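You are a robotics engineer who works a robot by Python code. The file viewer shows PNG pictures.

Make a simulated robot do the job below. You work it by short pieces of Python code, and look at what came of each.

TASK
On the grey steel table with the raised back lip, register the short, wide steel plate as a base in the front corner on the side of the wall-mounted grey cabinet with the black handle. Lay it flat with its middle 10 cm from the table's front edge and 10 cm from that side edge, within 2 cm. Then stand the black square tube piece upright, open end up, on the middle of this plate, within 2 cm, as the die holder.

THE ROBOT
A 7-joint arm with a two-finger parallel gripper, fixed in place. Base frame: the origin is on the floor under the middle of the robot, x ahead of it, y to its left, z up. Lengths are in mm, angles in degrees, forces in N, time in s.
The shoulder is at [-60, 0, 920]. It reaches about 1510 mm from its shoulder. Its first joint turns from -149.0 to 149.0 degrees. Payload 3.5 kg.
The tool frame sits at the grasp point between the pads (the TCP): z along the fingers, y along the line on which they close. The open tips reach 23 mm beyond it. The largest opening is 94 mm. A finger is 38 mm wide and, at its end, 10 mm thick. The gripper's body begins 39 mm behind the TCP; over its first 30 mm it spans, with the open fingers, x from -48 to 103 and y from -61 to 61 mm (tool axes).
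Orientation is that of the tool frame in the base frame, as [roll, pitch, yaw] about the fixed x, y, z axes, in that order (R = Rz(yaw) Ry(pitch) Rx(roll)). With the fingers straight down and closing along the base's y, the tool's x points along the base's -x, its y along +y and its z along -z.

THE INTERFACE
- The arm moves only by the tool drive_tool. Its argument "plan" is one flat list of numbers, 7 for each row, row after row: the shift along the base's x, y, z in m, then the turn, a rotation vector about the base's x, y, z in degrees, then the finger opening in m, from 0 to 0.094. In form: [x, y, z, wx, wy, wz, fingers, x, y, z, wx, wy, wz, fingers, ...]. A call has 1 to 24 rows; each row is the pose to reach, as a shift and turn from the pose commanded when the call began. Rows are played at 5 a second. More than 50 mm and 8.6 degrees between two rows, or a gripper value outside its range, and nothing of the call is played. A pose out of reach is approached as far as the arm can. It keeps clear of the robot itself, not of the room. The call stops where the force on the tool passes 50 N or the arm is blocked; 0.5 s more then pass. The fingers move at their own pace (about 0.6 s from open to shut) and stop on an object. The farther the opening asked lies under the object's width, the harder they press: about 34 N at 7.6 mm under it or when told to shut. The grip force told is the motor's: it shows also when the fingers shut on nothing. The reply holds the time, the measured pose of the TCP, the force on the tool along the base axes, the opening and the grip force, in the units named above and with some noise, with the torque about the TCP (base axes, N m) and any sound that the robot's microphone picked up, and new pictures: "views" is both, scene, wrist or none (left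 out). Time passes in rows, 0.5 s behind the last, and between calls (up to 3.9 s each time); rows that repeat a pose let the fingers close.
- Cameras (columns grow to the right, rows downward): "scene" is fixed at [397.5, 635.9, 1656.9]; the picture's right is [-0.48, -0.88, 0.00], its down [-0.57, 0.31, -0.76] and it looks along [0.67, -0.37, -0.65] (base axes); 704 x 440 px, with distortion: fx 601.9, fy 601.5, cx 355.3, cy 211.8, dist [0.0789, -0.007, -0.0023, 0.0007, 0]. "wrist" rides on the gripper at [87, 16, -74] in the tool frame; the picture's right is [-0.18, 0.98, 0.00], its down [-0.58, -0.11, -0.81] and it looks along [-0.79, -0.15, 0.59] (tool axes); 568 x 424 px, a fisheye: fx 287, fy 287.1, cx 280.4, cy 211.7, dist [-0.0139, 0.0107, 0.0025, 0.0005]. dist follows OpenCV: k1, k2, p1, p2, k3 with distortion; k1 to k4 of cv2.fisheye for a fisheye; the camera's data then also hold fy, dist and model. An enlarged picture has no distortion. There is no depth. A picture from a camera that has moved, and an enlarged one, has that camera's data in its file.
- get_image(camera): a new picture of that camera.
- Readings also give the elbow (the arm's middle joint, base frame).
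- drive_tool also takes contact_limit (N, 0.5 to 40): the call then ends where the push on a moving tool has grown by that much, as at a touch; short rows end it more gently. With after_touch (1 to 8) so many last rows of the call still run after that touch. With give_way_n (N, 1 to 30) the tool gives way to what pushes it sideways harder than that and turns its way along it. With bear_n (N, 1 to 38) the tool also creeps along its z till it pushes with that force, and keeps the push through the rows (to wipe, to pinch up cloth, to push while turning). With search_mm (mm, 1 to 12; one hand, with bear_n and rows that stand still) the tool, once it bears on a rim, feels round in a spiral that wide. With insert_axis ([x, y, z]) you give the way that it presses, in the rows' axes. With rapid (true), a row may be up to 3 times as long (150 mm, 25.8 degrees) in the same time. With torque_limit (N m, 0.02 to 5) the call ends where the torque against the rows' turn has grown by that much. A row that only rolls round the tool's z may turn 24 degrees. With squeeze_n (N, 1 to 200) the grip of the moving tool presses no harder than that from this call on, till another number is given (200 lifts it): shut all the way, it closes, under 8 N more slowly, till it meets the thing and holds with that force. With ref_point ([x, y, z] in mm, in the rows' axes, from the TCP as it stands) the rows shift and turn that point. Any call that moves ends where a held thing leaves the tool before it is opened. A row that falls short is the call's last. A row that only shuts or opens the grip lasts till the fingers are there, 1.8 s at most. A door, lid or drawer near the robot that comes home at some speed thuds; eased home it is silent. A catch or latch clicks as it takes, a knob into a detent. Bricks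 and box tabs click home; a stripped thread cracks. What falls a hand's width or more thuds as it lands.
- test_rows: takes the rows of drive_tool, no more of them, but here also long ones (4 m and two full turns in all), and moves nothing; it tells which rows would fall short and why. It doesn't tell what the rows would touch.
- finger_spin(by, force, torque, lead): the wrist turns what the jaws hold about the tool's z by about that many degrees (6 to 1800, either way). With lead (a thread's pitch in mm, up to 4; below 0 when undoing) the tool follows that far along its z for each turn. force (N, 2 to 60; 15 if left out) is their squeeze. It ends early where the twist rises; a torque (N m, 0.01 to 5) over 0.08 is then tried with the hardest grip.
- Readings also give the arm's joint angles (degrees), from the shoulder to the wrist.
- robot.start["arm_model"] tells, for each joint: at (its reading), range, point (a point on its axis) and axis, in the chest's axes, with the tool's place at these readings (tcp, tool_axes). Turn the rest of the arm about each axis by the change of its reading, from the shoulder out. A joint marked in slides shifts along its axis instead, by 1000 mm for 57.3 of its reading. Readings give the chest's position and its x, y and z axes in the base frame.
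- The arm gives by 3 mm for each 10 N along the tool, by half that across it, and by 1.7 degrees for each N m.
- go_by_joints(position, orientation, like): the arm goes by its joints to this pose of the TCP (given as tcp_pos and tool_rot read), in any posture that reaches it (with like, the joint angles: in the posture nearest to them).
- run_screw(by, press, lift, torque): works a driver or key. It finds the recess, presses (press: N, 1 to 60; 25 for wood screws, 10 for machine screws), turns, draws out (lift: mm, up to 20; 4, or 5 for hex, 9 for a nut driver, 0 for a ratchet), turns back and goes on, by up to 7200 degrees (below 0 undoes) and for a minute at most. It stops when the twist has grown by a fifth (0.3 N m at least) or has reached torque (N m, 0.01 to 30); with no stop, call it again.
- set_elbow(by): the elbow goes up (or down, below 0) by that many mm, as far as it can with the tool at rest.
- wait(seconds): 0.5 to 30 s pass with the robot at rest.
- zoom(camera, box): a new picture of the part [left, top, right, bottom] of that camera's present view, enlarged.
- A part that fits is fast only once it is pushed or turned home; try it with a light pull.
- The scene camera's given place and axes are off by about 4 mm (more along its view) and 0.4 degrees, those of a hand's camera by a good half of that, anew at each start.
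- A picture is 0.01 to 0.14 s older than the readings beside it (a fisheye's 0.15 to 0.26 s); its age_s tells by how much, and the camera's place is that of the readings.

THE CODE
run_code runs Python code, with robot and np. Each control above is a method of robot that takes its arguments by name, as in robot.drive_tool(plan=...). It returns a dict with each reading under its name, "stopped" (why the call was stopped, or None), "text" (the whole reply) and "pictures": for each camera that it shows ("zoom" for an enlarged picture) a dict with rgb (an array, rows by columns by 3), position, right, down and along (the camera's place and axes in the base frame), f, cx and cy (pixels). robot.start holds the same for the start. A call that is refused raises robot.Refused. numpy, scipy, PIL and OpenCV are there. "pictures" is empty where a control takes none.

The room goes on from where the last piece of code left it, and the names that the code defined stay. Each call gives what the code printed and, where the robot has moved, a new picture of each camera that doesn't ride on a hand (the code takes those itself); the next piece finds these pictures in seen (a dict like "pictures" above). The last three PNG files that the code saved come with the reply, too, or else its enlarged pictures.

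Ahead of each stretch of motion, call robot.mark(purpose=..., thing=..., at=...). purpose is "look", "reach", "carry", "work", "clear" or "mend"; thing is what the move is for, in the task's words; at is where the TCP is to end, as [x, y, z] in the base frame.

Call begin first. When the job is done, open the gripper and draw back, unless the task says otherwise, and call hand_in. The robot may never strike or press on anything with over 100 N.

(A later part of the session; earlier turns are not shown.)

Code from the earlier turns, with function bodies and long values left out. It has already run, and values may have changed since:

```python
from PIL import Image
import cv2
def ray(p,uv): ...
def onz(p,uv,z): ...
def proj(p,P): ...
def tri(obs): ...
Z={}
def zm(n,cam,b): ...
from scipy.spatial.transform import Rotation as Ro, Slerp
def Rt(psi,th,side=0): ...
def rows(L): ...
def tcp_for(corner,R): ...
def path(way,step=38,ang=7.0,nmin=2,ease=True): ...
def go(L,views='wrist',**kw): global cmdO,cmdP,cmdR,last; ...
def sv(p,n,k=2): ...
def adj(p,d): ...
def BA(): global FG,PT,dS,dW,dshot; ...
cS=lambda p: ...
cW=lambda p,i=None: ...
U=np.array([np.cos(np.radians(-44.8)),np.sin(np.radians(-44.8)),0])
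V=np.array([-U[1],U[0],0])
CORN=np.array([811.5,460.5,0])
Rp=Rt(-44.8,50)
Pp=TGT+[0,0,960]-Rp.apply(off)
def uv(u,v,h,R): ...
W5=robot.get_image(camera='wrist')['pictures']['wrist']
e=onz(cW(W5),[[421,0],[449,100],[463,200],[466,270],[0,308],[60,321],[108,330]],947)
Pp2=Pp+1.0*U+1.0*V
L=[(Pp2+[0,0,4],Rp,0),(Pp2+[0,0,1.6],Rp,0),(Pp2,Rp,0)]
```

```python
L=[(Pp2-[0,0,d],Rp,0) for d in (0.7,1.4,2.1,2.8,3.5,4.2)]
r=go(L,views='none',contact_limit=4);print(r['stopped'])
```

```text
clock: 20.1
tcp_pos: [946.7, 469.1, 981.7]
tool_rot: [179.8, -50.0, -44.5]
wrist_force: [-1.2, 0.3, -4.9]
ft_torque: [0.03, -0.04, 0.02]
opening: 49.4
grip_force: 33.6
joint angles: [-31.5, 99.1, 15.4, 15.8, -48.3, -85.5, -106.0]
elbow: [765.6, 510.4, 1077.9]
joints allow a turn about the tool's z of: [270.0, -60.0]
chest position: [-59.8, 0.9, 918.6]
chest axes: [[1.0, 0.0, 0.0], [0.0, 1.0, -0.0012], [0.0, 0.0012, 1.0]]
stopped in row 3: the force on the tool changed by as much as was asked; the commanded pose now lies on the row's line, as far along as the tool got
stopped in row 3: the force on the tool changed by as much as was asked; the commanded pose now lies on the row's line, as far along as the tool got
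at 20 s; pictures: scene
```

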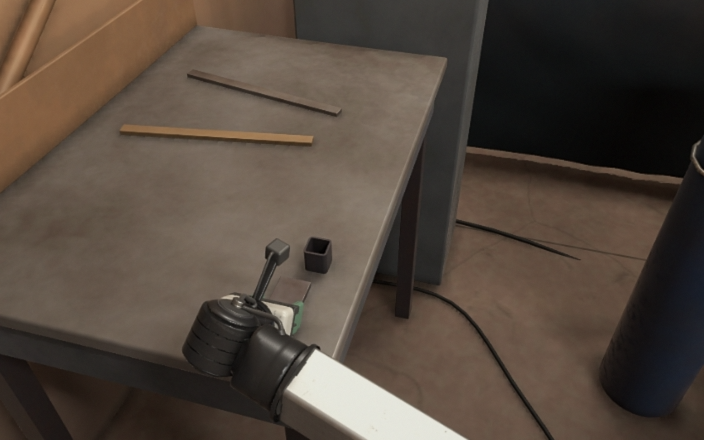

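```python
cmdP=Pp2+[0,0,0.2];cmdR=Rp
TUBE=np.array([1029.6,357.6,0]);Rv=Rt(-43.5,0)
robot.mark(purpose='clear',thing='short, wide steel plate',at=[float(v) for v in cmdP])
r=go([(cmdP,Rp,72)],views='none')
L=path([(cmdP+[0,0,24]+3*U,Rt(-44.8,46),72),(cmdP+[0,0,52]+50*U-8*V,Rt(-44.3,26),72),(TUBE+[0,0,1034],Rv,72)],step=30,ang=6.5)
t=robot.test_rows(plan=rows(L))['text'];print(len(L),t)
for P,R,o in L:
    c=P+R.apply([[19,40,23],[-19,40,23]]);print((c-CORN)@U,c[:,2])
if 'every row' in t and r['opening']>65:
    robot.mark(purpose='reach',thing='black square tube piece',at=[1029.6,357.6,982])
    r=go(L)
    W6=robot.get_image(camera='wrist')['pictures']['wrist'];sv(W6,'w.png')
    zm('w6tube','wrist',[215,15,375,150])
```

```text
clock: 20.9
tcp_pos: [947.0, 468.8, 981.6]
tool_rot: [179.8, -50.0, -44.5]
wrist_force: [0.5, -0.3, 0.0]
mean force: [-0.19, 0.24, -1.86]
ft_torque: [0.0, 0.01, 0.01]
opening: 71.5
grip_force: 0.0
joint angles: [-31.5, 99.1, 15.4, 15.8, -48.3, -85.5, -106.0]
elbow: [767.9, 508.0, 1077.1]
joints allow a turn about the tool's z of: [270.0, -60.0]
chest position: [-59.9, 0.8, 918.6]
chest axes: [[1.0, 0.0, 0.0001], [0.0, 1.0, -0.0011], [-0.0001, 0.0011, 1.0]]
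10 every row is in reach
[121.3   95.86] [993.14 964.91]
[126.18  98.52] [1006.91  980.85]
[137.72 107.53] [1015.19  992.11]
[153.11 120.71] [1019.81  999.95]
[168.87 134.6 ] [1019.92 1003.49]
[184.65 148.88] [1017.86 1005.04]
[201.8  164.91] [1015.79 1006.7 ]
[220.27 182.64] [1013.73 1008.47]
[237.95 200.  ] [1011.9  1010.14]
[247.17 209.18] [1011. 1011.]
clock: 23.3
tcp_pos: [1028.4, 356.9, 1033.7]
tool_rot: [-180.0, -0.2, -43.5]
wrist_force: [-0.2, 0.7, 0.9]
ft_torque: [-0.02, 0.02, 0.03]
opening: 71.5
grip_force: 0.1
joint angles: [-18.1, 104.1, 18.2, 18.6, -0.1, -103.9, -118.2]
elbow: [937.6, 325.4, 1183.2]
joints allow a turn about the tool's z of: [290.0, -50.0]
chest position: [-59.8, 0.5, 918.6]
chest axes: [[1.0, 0.0002, 0.0], [-0.0002, 1.0, -0.0007], [0.0, 0.0007, 1.0]]
w6tube {'position': array([1080.6,  285.4, 1106.7]), 'right': array([-0.81, -0.58, -0.  ]), 'down': array([-0.35,  0.48,  0.8 ]), 'along': array([-0.47,  0.65, -0.6 ]), 'f': 818.2, 'cx': 228.4, 'cy': 726.0, 'age_s': 0.244} (568, 568, 3)
at 23 s; pictures: scene, w.png, w6tube.png
```

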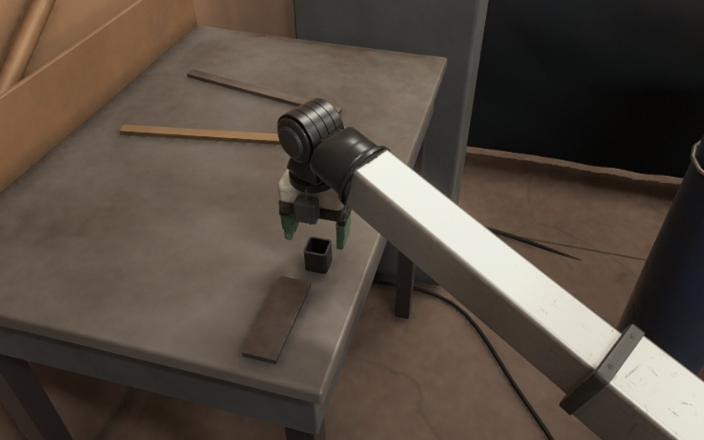

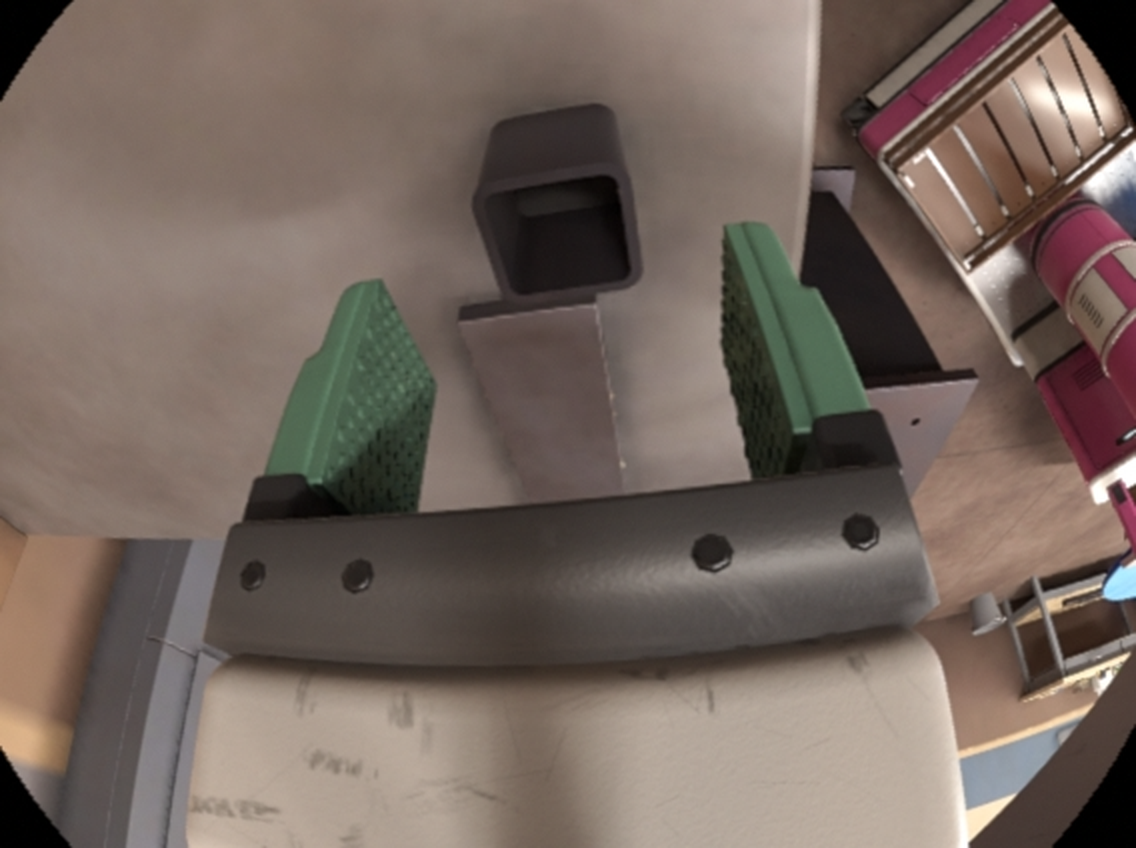

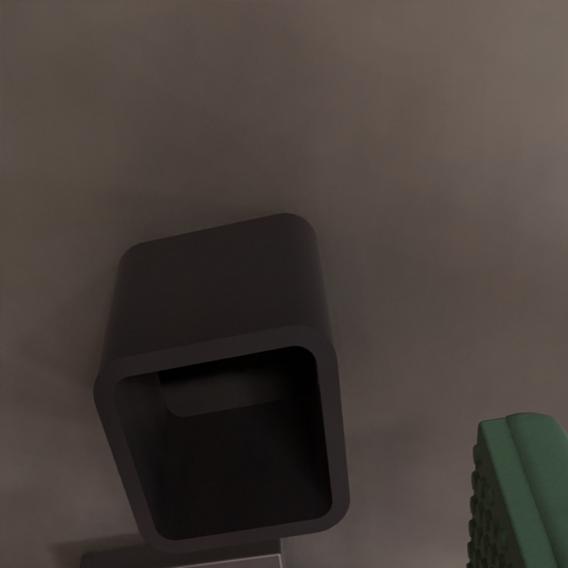

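```python
e=onz(cW(Z['w6tube']),[[87,365],[333,320],[352,525],[147,557]],990);print(e,e.mean(0),np.degrees(np.arctan2(*(e[0]+e[1]-e[2]-e[3])[1::-1])))
z=zm('s6','scene',[215,265,365,410])
```

```text
[[1059.    351.06  990.  ]
 [1033.56  324.47  990.  ]
 [1006.11  350.31  990.  ]
 [1032.12  378.2   990.  ]] [1032.69  351.01  990.  ] -44.27244086369461
s6 {'position': array([ 397.5,  635.9, 1656.9]), 'right': array([-0.48, -0.88,  0.  ]), 'down': array([-0.57,  0.31, -0.76]), 'along': array([ 0.67, -0.37, -0.65]), 'f': 1845.2, 'cx': 551.3, 'cy': -162.8, 'age_s': 0.078} (442, 704, 3)
at 23 s; pictures: s6.png
```

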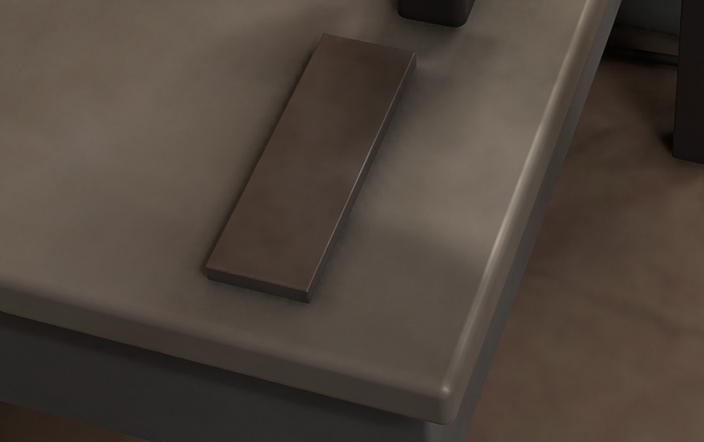

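```python
e=onz(cS(Z['s6']),[[204,266],[307,291],[416,53],[324,34]],960);PC=e.mean(0);print(e,PC,(PC-CORN)@U,(PC-CORN)@V)
print('corner',onz(cS(Z['s6']),[[449,395]],950))
z=zm('w7tube','wrist',[215,40,375,175])
im=z['rgb'].copy()
a=Ro.from_euler('z',-43.5,degrees=True)
for pts in (TUBE+[0,0,990]+a.apply([[19,19,0],[19,-19,0],[-19,-19,0],[-19,19,0]]),TUBE+[0,0,950]+a.apply([[19,19,0],[19,-19,0],[-19,-19,0],[-19,19,0]]),e):
    cv2.polylines(im,[np.int32(np.round(proj(cW(z),pts)))],True,(255,255,0),1)
Image.fromarray(im).save('ov.png')
```

```text
[[ 919.37  531.14  960.  ]
 [ 884.13  495.53  960.  ]
 [ 990.23  390.36  960.  ]
 [1025.05  425.93  960.  ]] [954.7  460.74 960.  ] 101.43957403032063 101.07077827189055
corner [[811.7  460.88 950.  ]]
w7tube {'position': array([1080.6,  285.4, 1106.7]), 'right': array([-0.81, -0.58, -0.  ]), 'down': array([-0.35,  0.48,  0.8 ]), 'along': array([-0.47,  0.65, -0.6 ]), 'f': 859.2, 'cx': 228.6, 'cy': 646.9, 'age_s': 0.244} (568, 568, 3)
at 23 s; pictures: w7tube.png, ov.png
```

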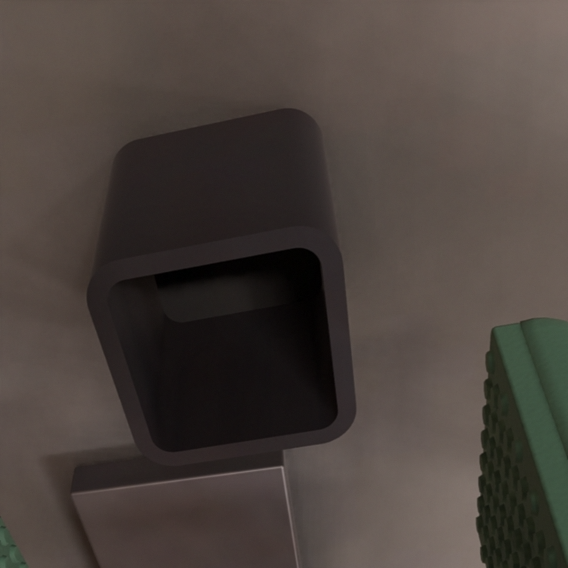

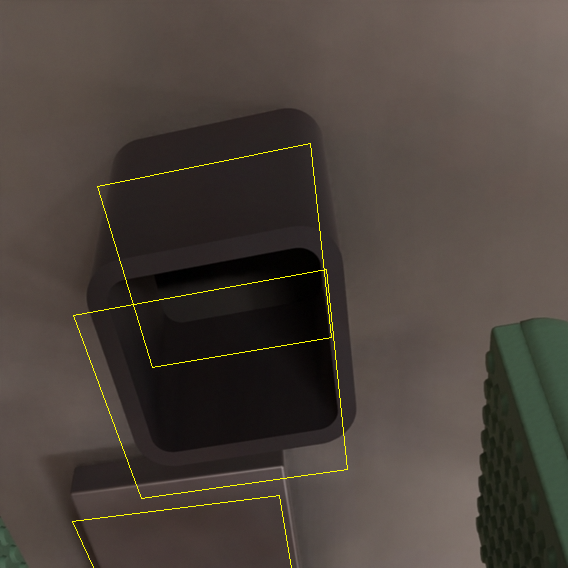

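```python
print(onz(cS(Z['tube']),[[236,333],[402,364]],950),onz(cS(Z['tube']),[[224,200],[396,231],[335,153.5]],990))
Pt=TUBE+[0,0,982]
L=path([(Pt,Rv,62)],step=16)
r=go(L,views='none')
if not r['stopped'] and abs(r['wrist_force'][2])<4:
    r=go([(cmdP,Rv,0)],views='none')
W7=robot.get_image(camera='wrist')['pictures']['wrist'];sv(W7,'w.png')
```

```text
[[1027.52  385.36  950.  ]
 [1001.57  357.77  950.  ]] [[1028.39  385.12  990.  ]
 [1002.22  357.26  990.  ]
 [1029.66  358.16  990.  ]]
clock: 24.7
tcp_pos: [1030.3, 357.2, 983.1]
tool_rot: [179.9, -0.3, -43.5]
wrist_force: [-0.7, -1.8, 0.4]
ft_torque: [0.01, 0.02, 0.01]
opening: 63.6
grip_force: 0.1
joint angles: [-18.2, 101.6, 17.9, 18.2, -0.3, -101.6, -118.2]
elbow: [933.3, 326.1, 1135.3]
joints allow a turn about the tool's z of: [290.0, -50.0]
chest position: [-59.8, 0.5, 918.6]
chest axes: [[1.0, 0.0, 0.0], [0.0, 1.0, -0.0008], [0.0, 0.0008, 1.0]]
clock: 25.5
tcp_pos: [1029.4, 357.1, 984.2]
tool_rot: [179.9, 0.2, -43.6]
wrist_force: [0.1, -0.2, 1.2]
mean force: [-0.15, 0.15, 0.68]
ft_torque: [0.0, -0.01, 0.02]
opening: 37.7
grip_force: 33.9
joint angles: [-18.1, 101.6, 17.9, 18.3, 0.1, -101.9, -118.2]
elbow: [936.9, 327.4, 1136.1]
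joints allow a turn about the tool's z of: [290.0, -50.0]
chest position: [-59.8, 0.5, 918.6]
chest axes: [[1.0, 0.0, 0.0], [0.0, 1.0, -0.0008], [0.0, 0.0008, 1.0]]
at 26 s; pictures: scene, w.png
```

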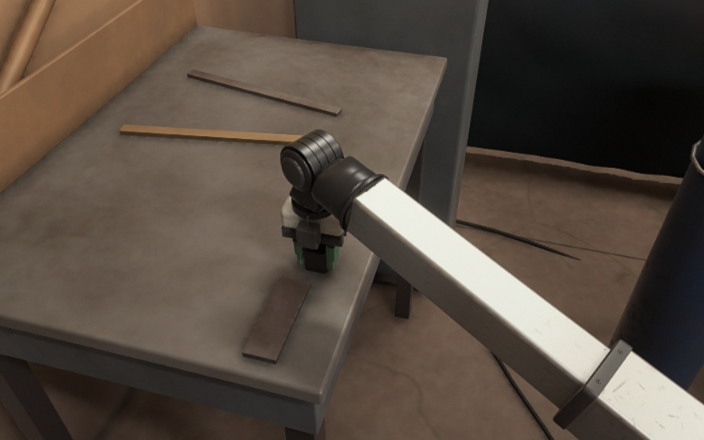

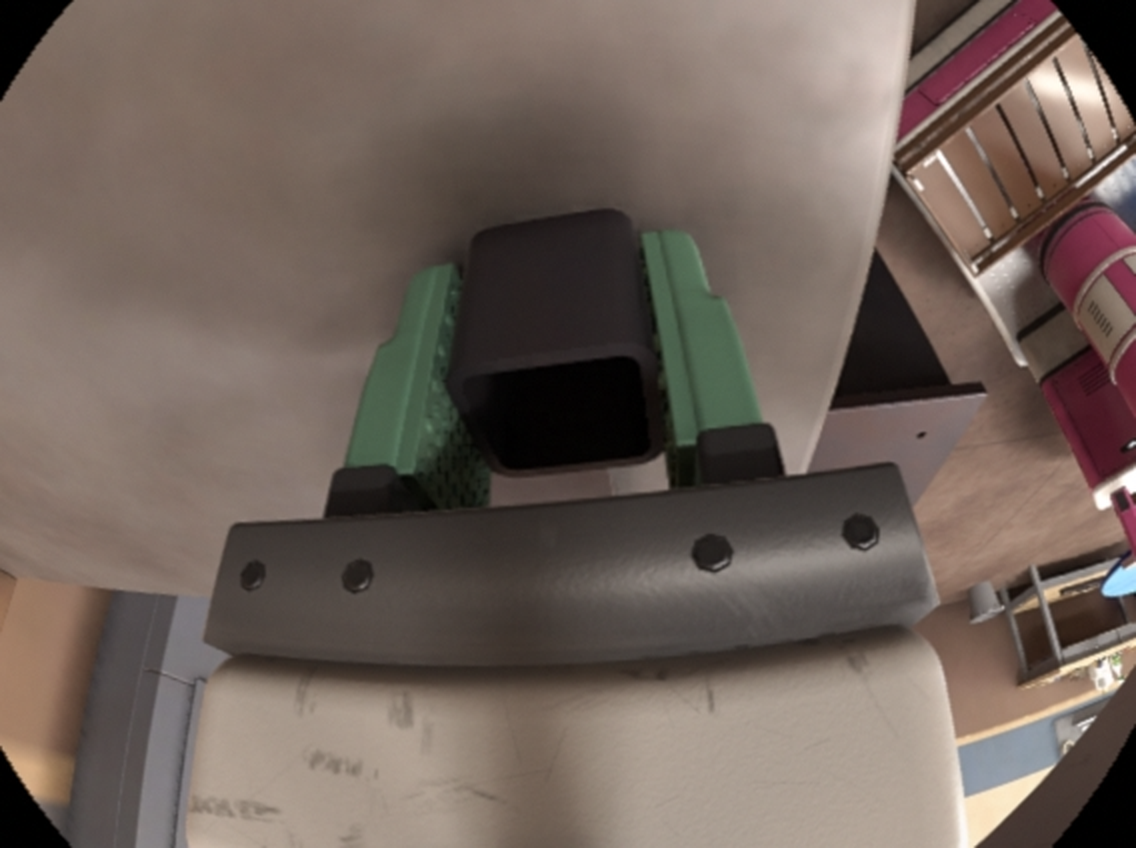

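```python
Rq=Rt(-44.8,0);Q=np.array([PC[0],PC[1],992.])
robot.mark(purpose='carry',thing='black square tube piece',at=[float(v) for v in Q])
d=Q-cmdP;d[2]=0
L=path([(cmdP+0.06*d+[0,0,24],Rv,0),(cmdP+0.5*d+[0,0,38],Rt(-44.2,0),0),(Q-0.06*d+[0,0,18],Rq,0),(Q+[0,0,4],Rq,0)],step=20)
r=go(L,views='none')
if not r['stopped'] and r['opening']>30:
    r=go([(Q+[0,0,dz],Rq,0) for dz in (2.5,1.2,0.2,-0.8,-1.8,-2.8,-3.8)],contact_limit=4)
    sv(r['pictures']['wrist'],'w.png')
z=zm('s8','scene',[215,245,365,390])
```

```text
clock: 27.7
tcp_pos: [953.8, 460.1, 997.2]
tool_rot: [-179.9, 0.0, -44.8]
wrist_force: [0.6, 0.0, -0.8]
ft_torque: [-0.05, 0.01, -0.02]
opening: 37.7
grip_force: 34.1
joint angles: [-24.3, 102.7, 17.0, 17.4, 0.1, -102.5, -110.9]
elbow: [863.3, 415.7, 1146.6]
joints allow a turn about the tool's z of: [280.0, -60.0]
chest position: [-59.8, 0.7, 918.6]
chest axes: [[1.0, 0.0, 0.0], [0.0, 1.0, -0.001], [0.0, 0.001, 1.0]]
clock: 29.4
tcp_pos: [954.8, 460.1, 994.2]
tool_rot: [-179.9, 0.0, -44.8]
wrist_force: [-0.4, -0.2, -1.2]
ft_torque: [0.04, -0.03, -0.02]
opening: 37.7
grip_force: 34.0
joint angles: [-24.3, 102.5, 17.0, 17.4, 0.1, -102.4, -110.9]
elbow: [864.9, 418.3, 1145.5]
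joints allow a turn about the tool's z of: [280.0, -60.0]
chest position: [-59.8, 0.7, 918.6]
chest axes: [[1.0, 0.0, 0.0], [0.0, 1.0, -0.001], [0.0, 0.001, 1.0]]
stopped in row 6: the force on the tool changed by as much as was asked; the commanded pose now lies on the row's line, as far along as the tool got
s8 {'position': array([ 397.5,  635.9, 1656.9]), 'right': array([-0.48, -0.88,  0.  ]), 'down': array([-0.57,  0.31, -0.76]), 'along': array([ 0.67, -0.37, -0.65]), 'f': 1842.0, 'cx': 550.9, 'cy': -101.6, 'age_s': 0.06} (442, 704, 3)
at 29 s; pictures: scene, w.png, s8.png
```

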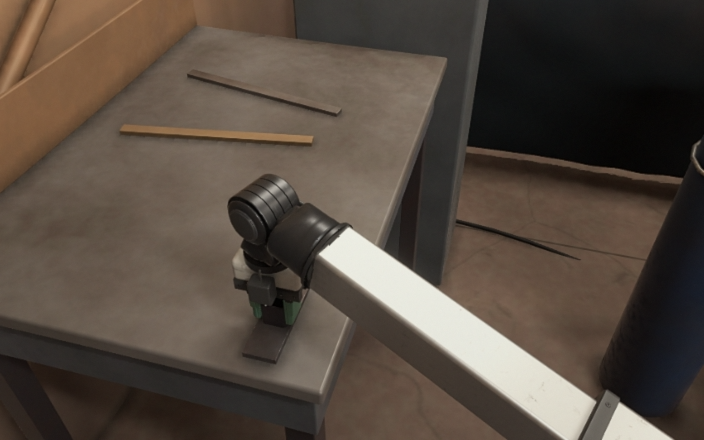

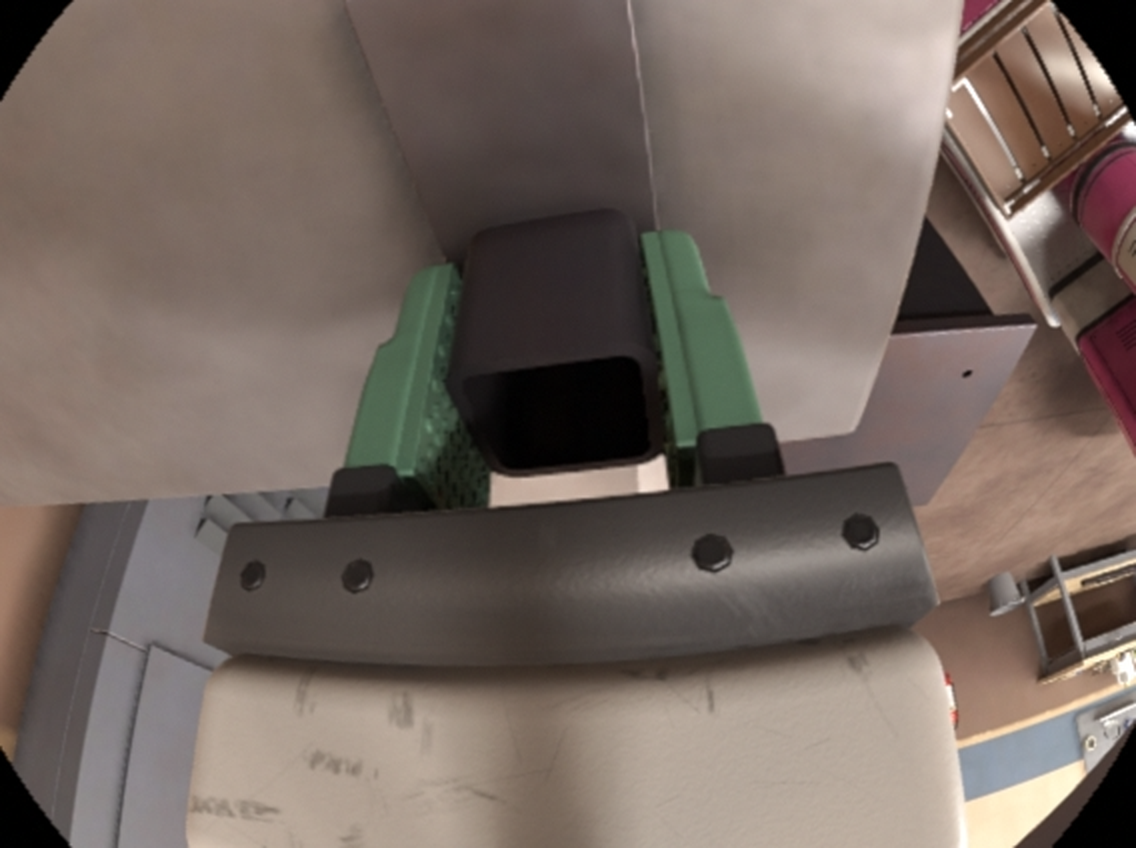

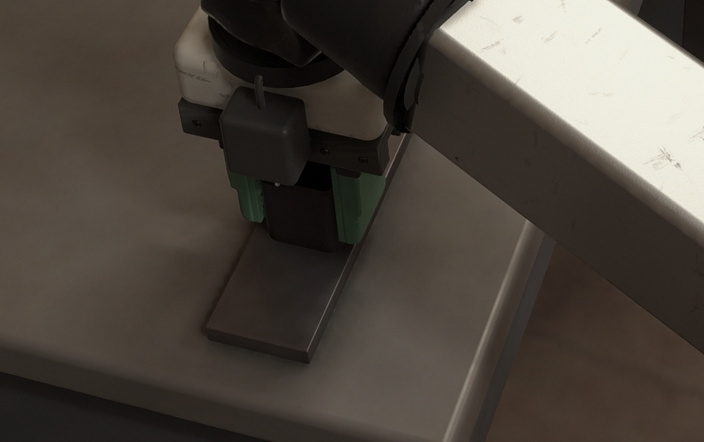

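```python
E=cmdP+[0,0,115]+70*U-25*V
robot.mark(purpose='clear',thing='black square tube piece',at=[float(v) for v in E])
r=go([(cmdP,cmdR,66)],views='none')
if r['opening']>55:
    r=go(path([(cmdP+[0,0,55],cmdR,82),(E,cmdR,94)],step=28),views='none')
z=zm('s9','scene',[215,265,365,410])
W9=robot.get_image(camera='wrist')['pictures']['wrist'];sv(W9,'w.png')
```

```text
clock: 29.9
tcp_pos: [954.6, 460.8, 994.2]
tool_rot: [-179.9, 0.0, -44.8]
wrist_force: [-0.1, 0.6, -1.1]
mean force: [0.15, -0.1, -0.08]
ft_torque: [0.0, -0.01, 0.0]
opening: 65.4
grip_force: 0.1
joint angles: [-24.4, 102.5, 17.0, 17.4, 0.1, -102.4, -110.9]
elbow: [864.9, 416.2, 1145.2]
joints allow a turn about the tool's z of: [280.0, -60.0]
chest position: [-59.9, 0.7, 918.6]
chest axes: [[1.0, 0.0, 0.0001], [0.0, 1.0, -0.001], [-0.0001, 0.001, 1.0]]
clock: 31.8
tcp_pos: [986.3, 393.2, 1109.2]
tool_rot: [-180.0, -0.1, -44.8]
wrist_force: [0.5, -0.1, -0.5]
ft_torque: [0.01, -0.01, 0.0]
opening: 92.6
grip_force: 0.1
joint angles: [-20.6, 108.0, 18.0, 18.4, -0.1, -107.8, -114.7]
elbow: [895.9, 360.5, 1251.6]
joints allow a turn about the tool's z of: [90.0, -50.0]
chest position: [-59.8, 0.6, 918.6]
chest axes: [[1.0, 0.0001, 0.0], [-0.0001, 1.0, -0.0009], [0.0, 0.0009, 1.0]]
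s9 {'position': array([ 397.5,  635.9, 1656.9]), 'right': array([-0.48, -0.88,  0.  ]), 'down': array([-0.57,  0.31, -0.76]), 'along': array([ 0.67, -0.37, -0.65]), 'f': 1845.2, 'cx': 551.3, 'cy': -162.8, 'age_s': 0.091} (442, 704, 3)
at 32 s; pictures: scene, s9.png, w.png
```

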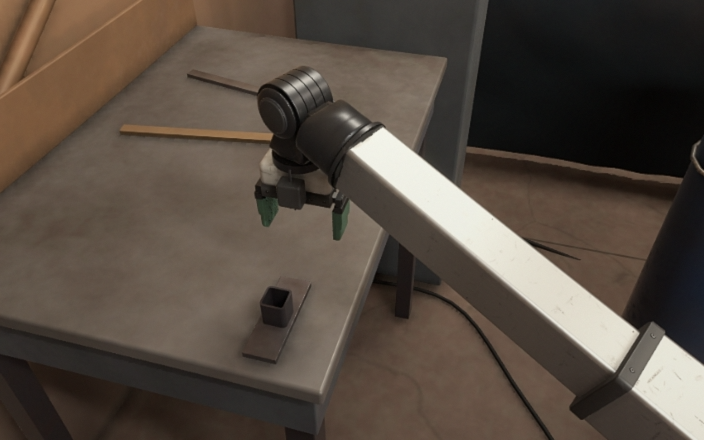

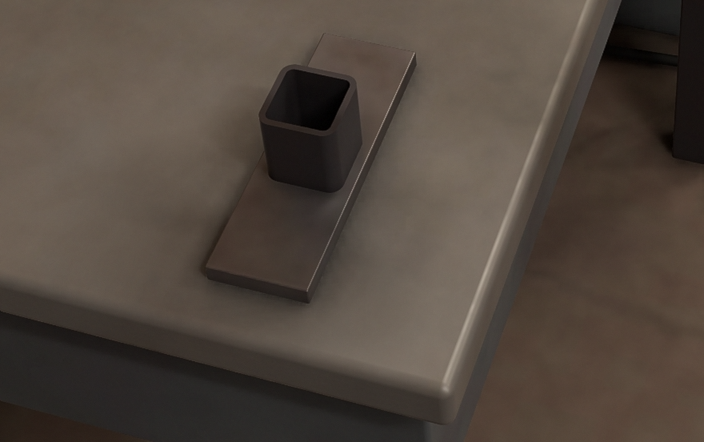

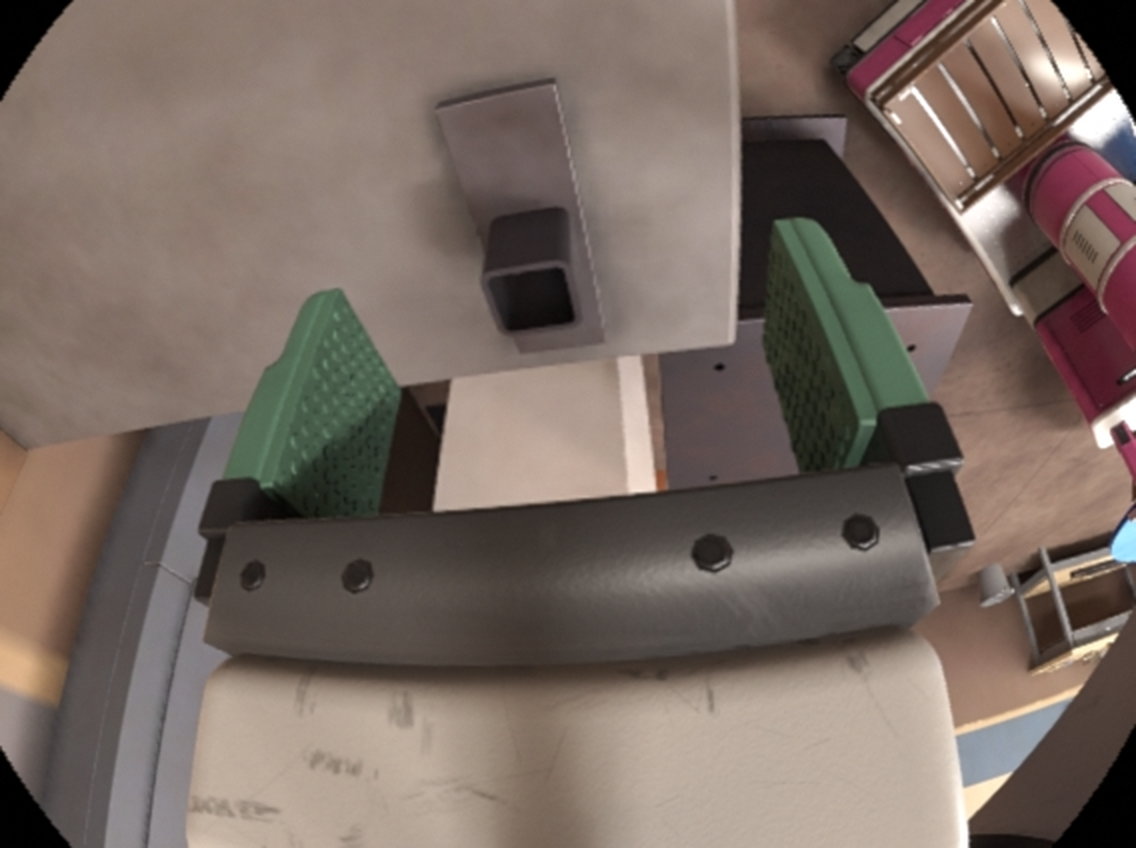

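```python
e=onz(cS(Z['s9']),[[204,266],[307,291],[416,53],[324,34]],960).mean(0);t=onz(cS(Z['s9']),[[308.5,99]],1000)[0]
print('plate from side, front',(e-CORN)@U,(e-CORN)@V,'tube off middle',np.linalg.norm((t-e)[:2]))
```

```text
plate from side, front 101.43957403032063 101.07077827189055 tube off middle 0.29143878295995135
at 32 s; pictures: none, as the robot has not moved
```

Request:
hand_in()

```text
Handed in.
```

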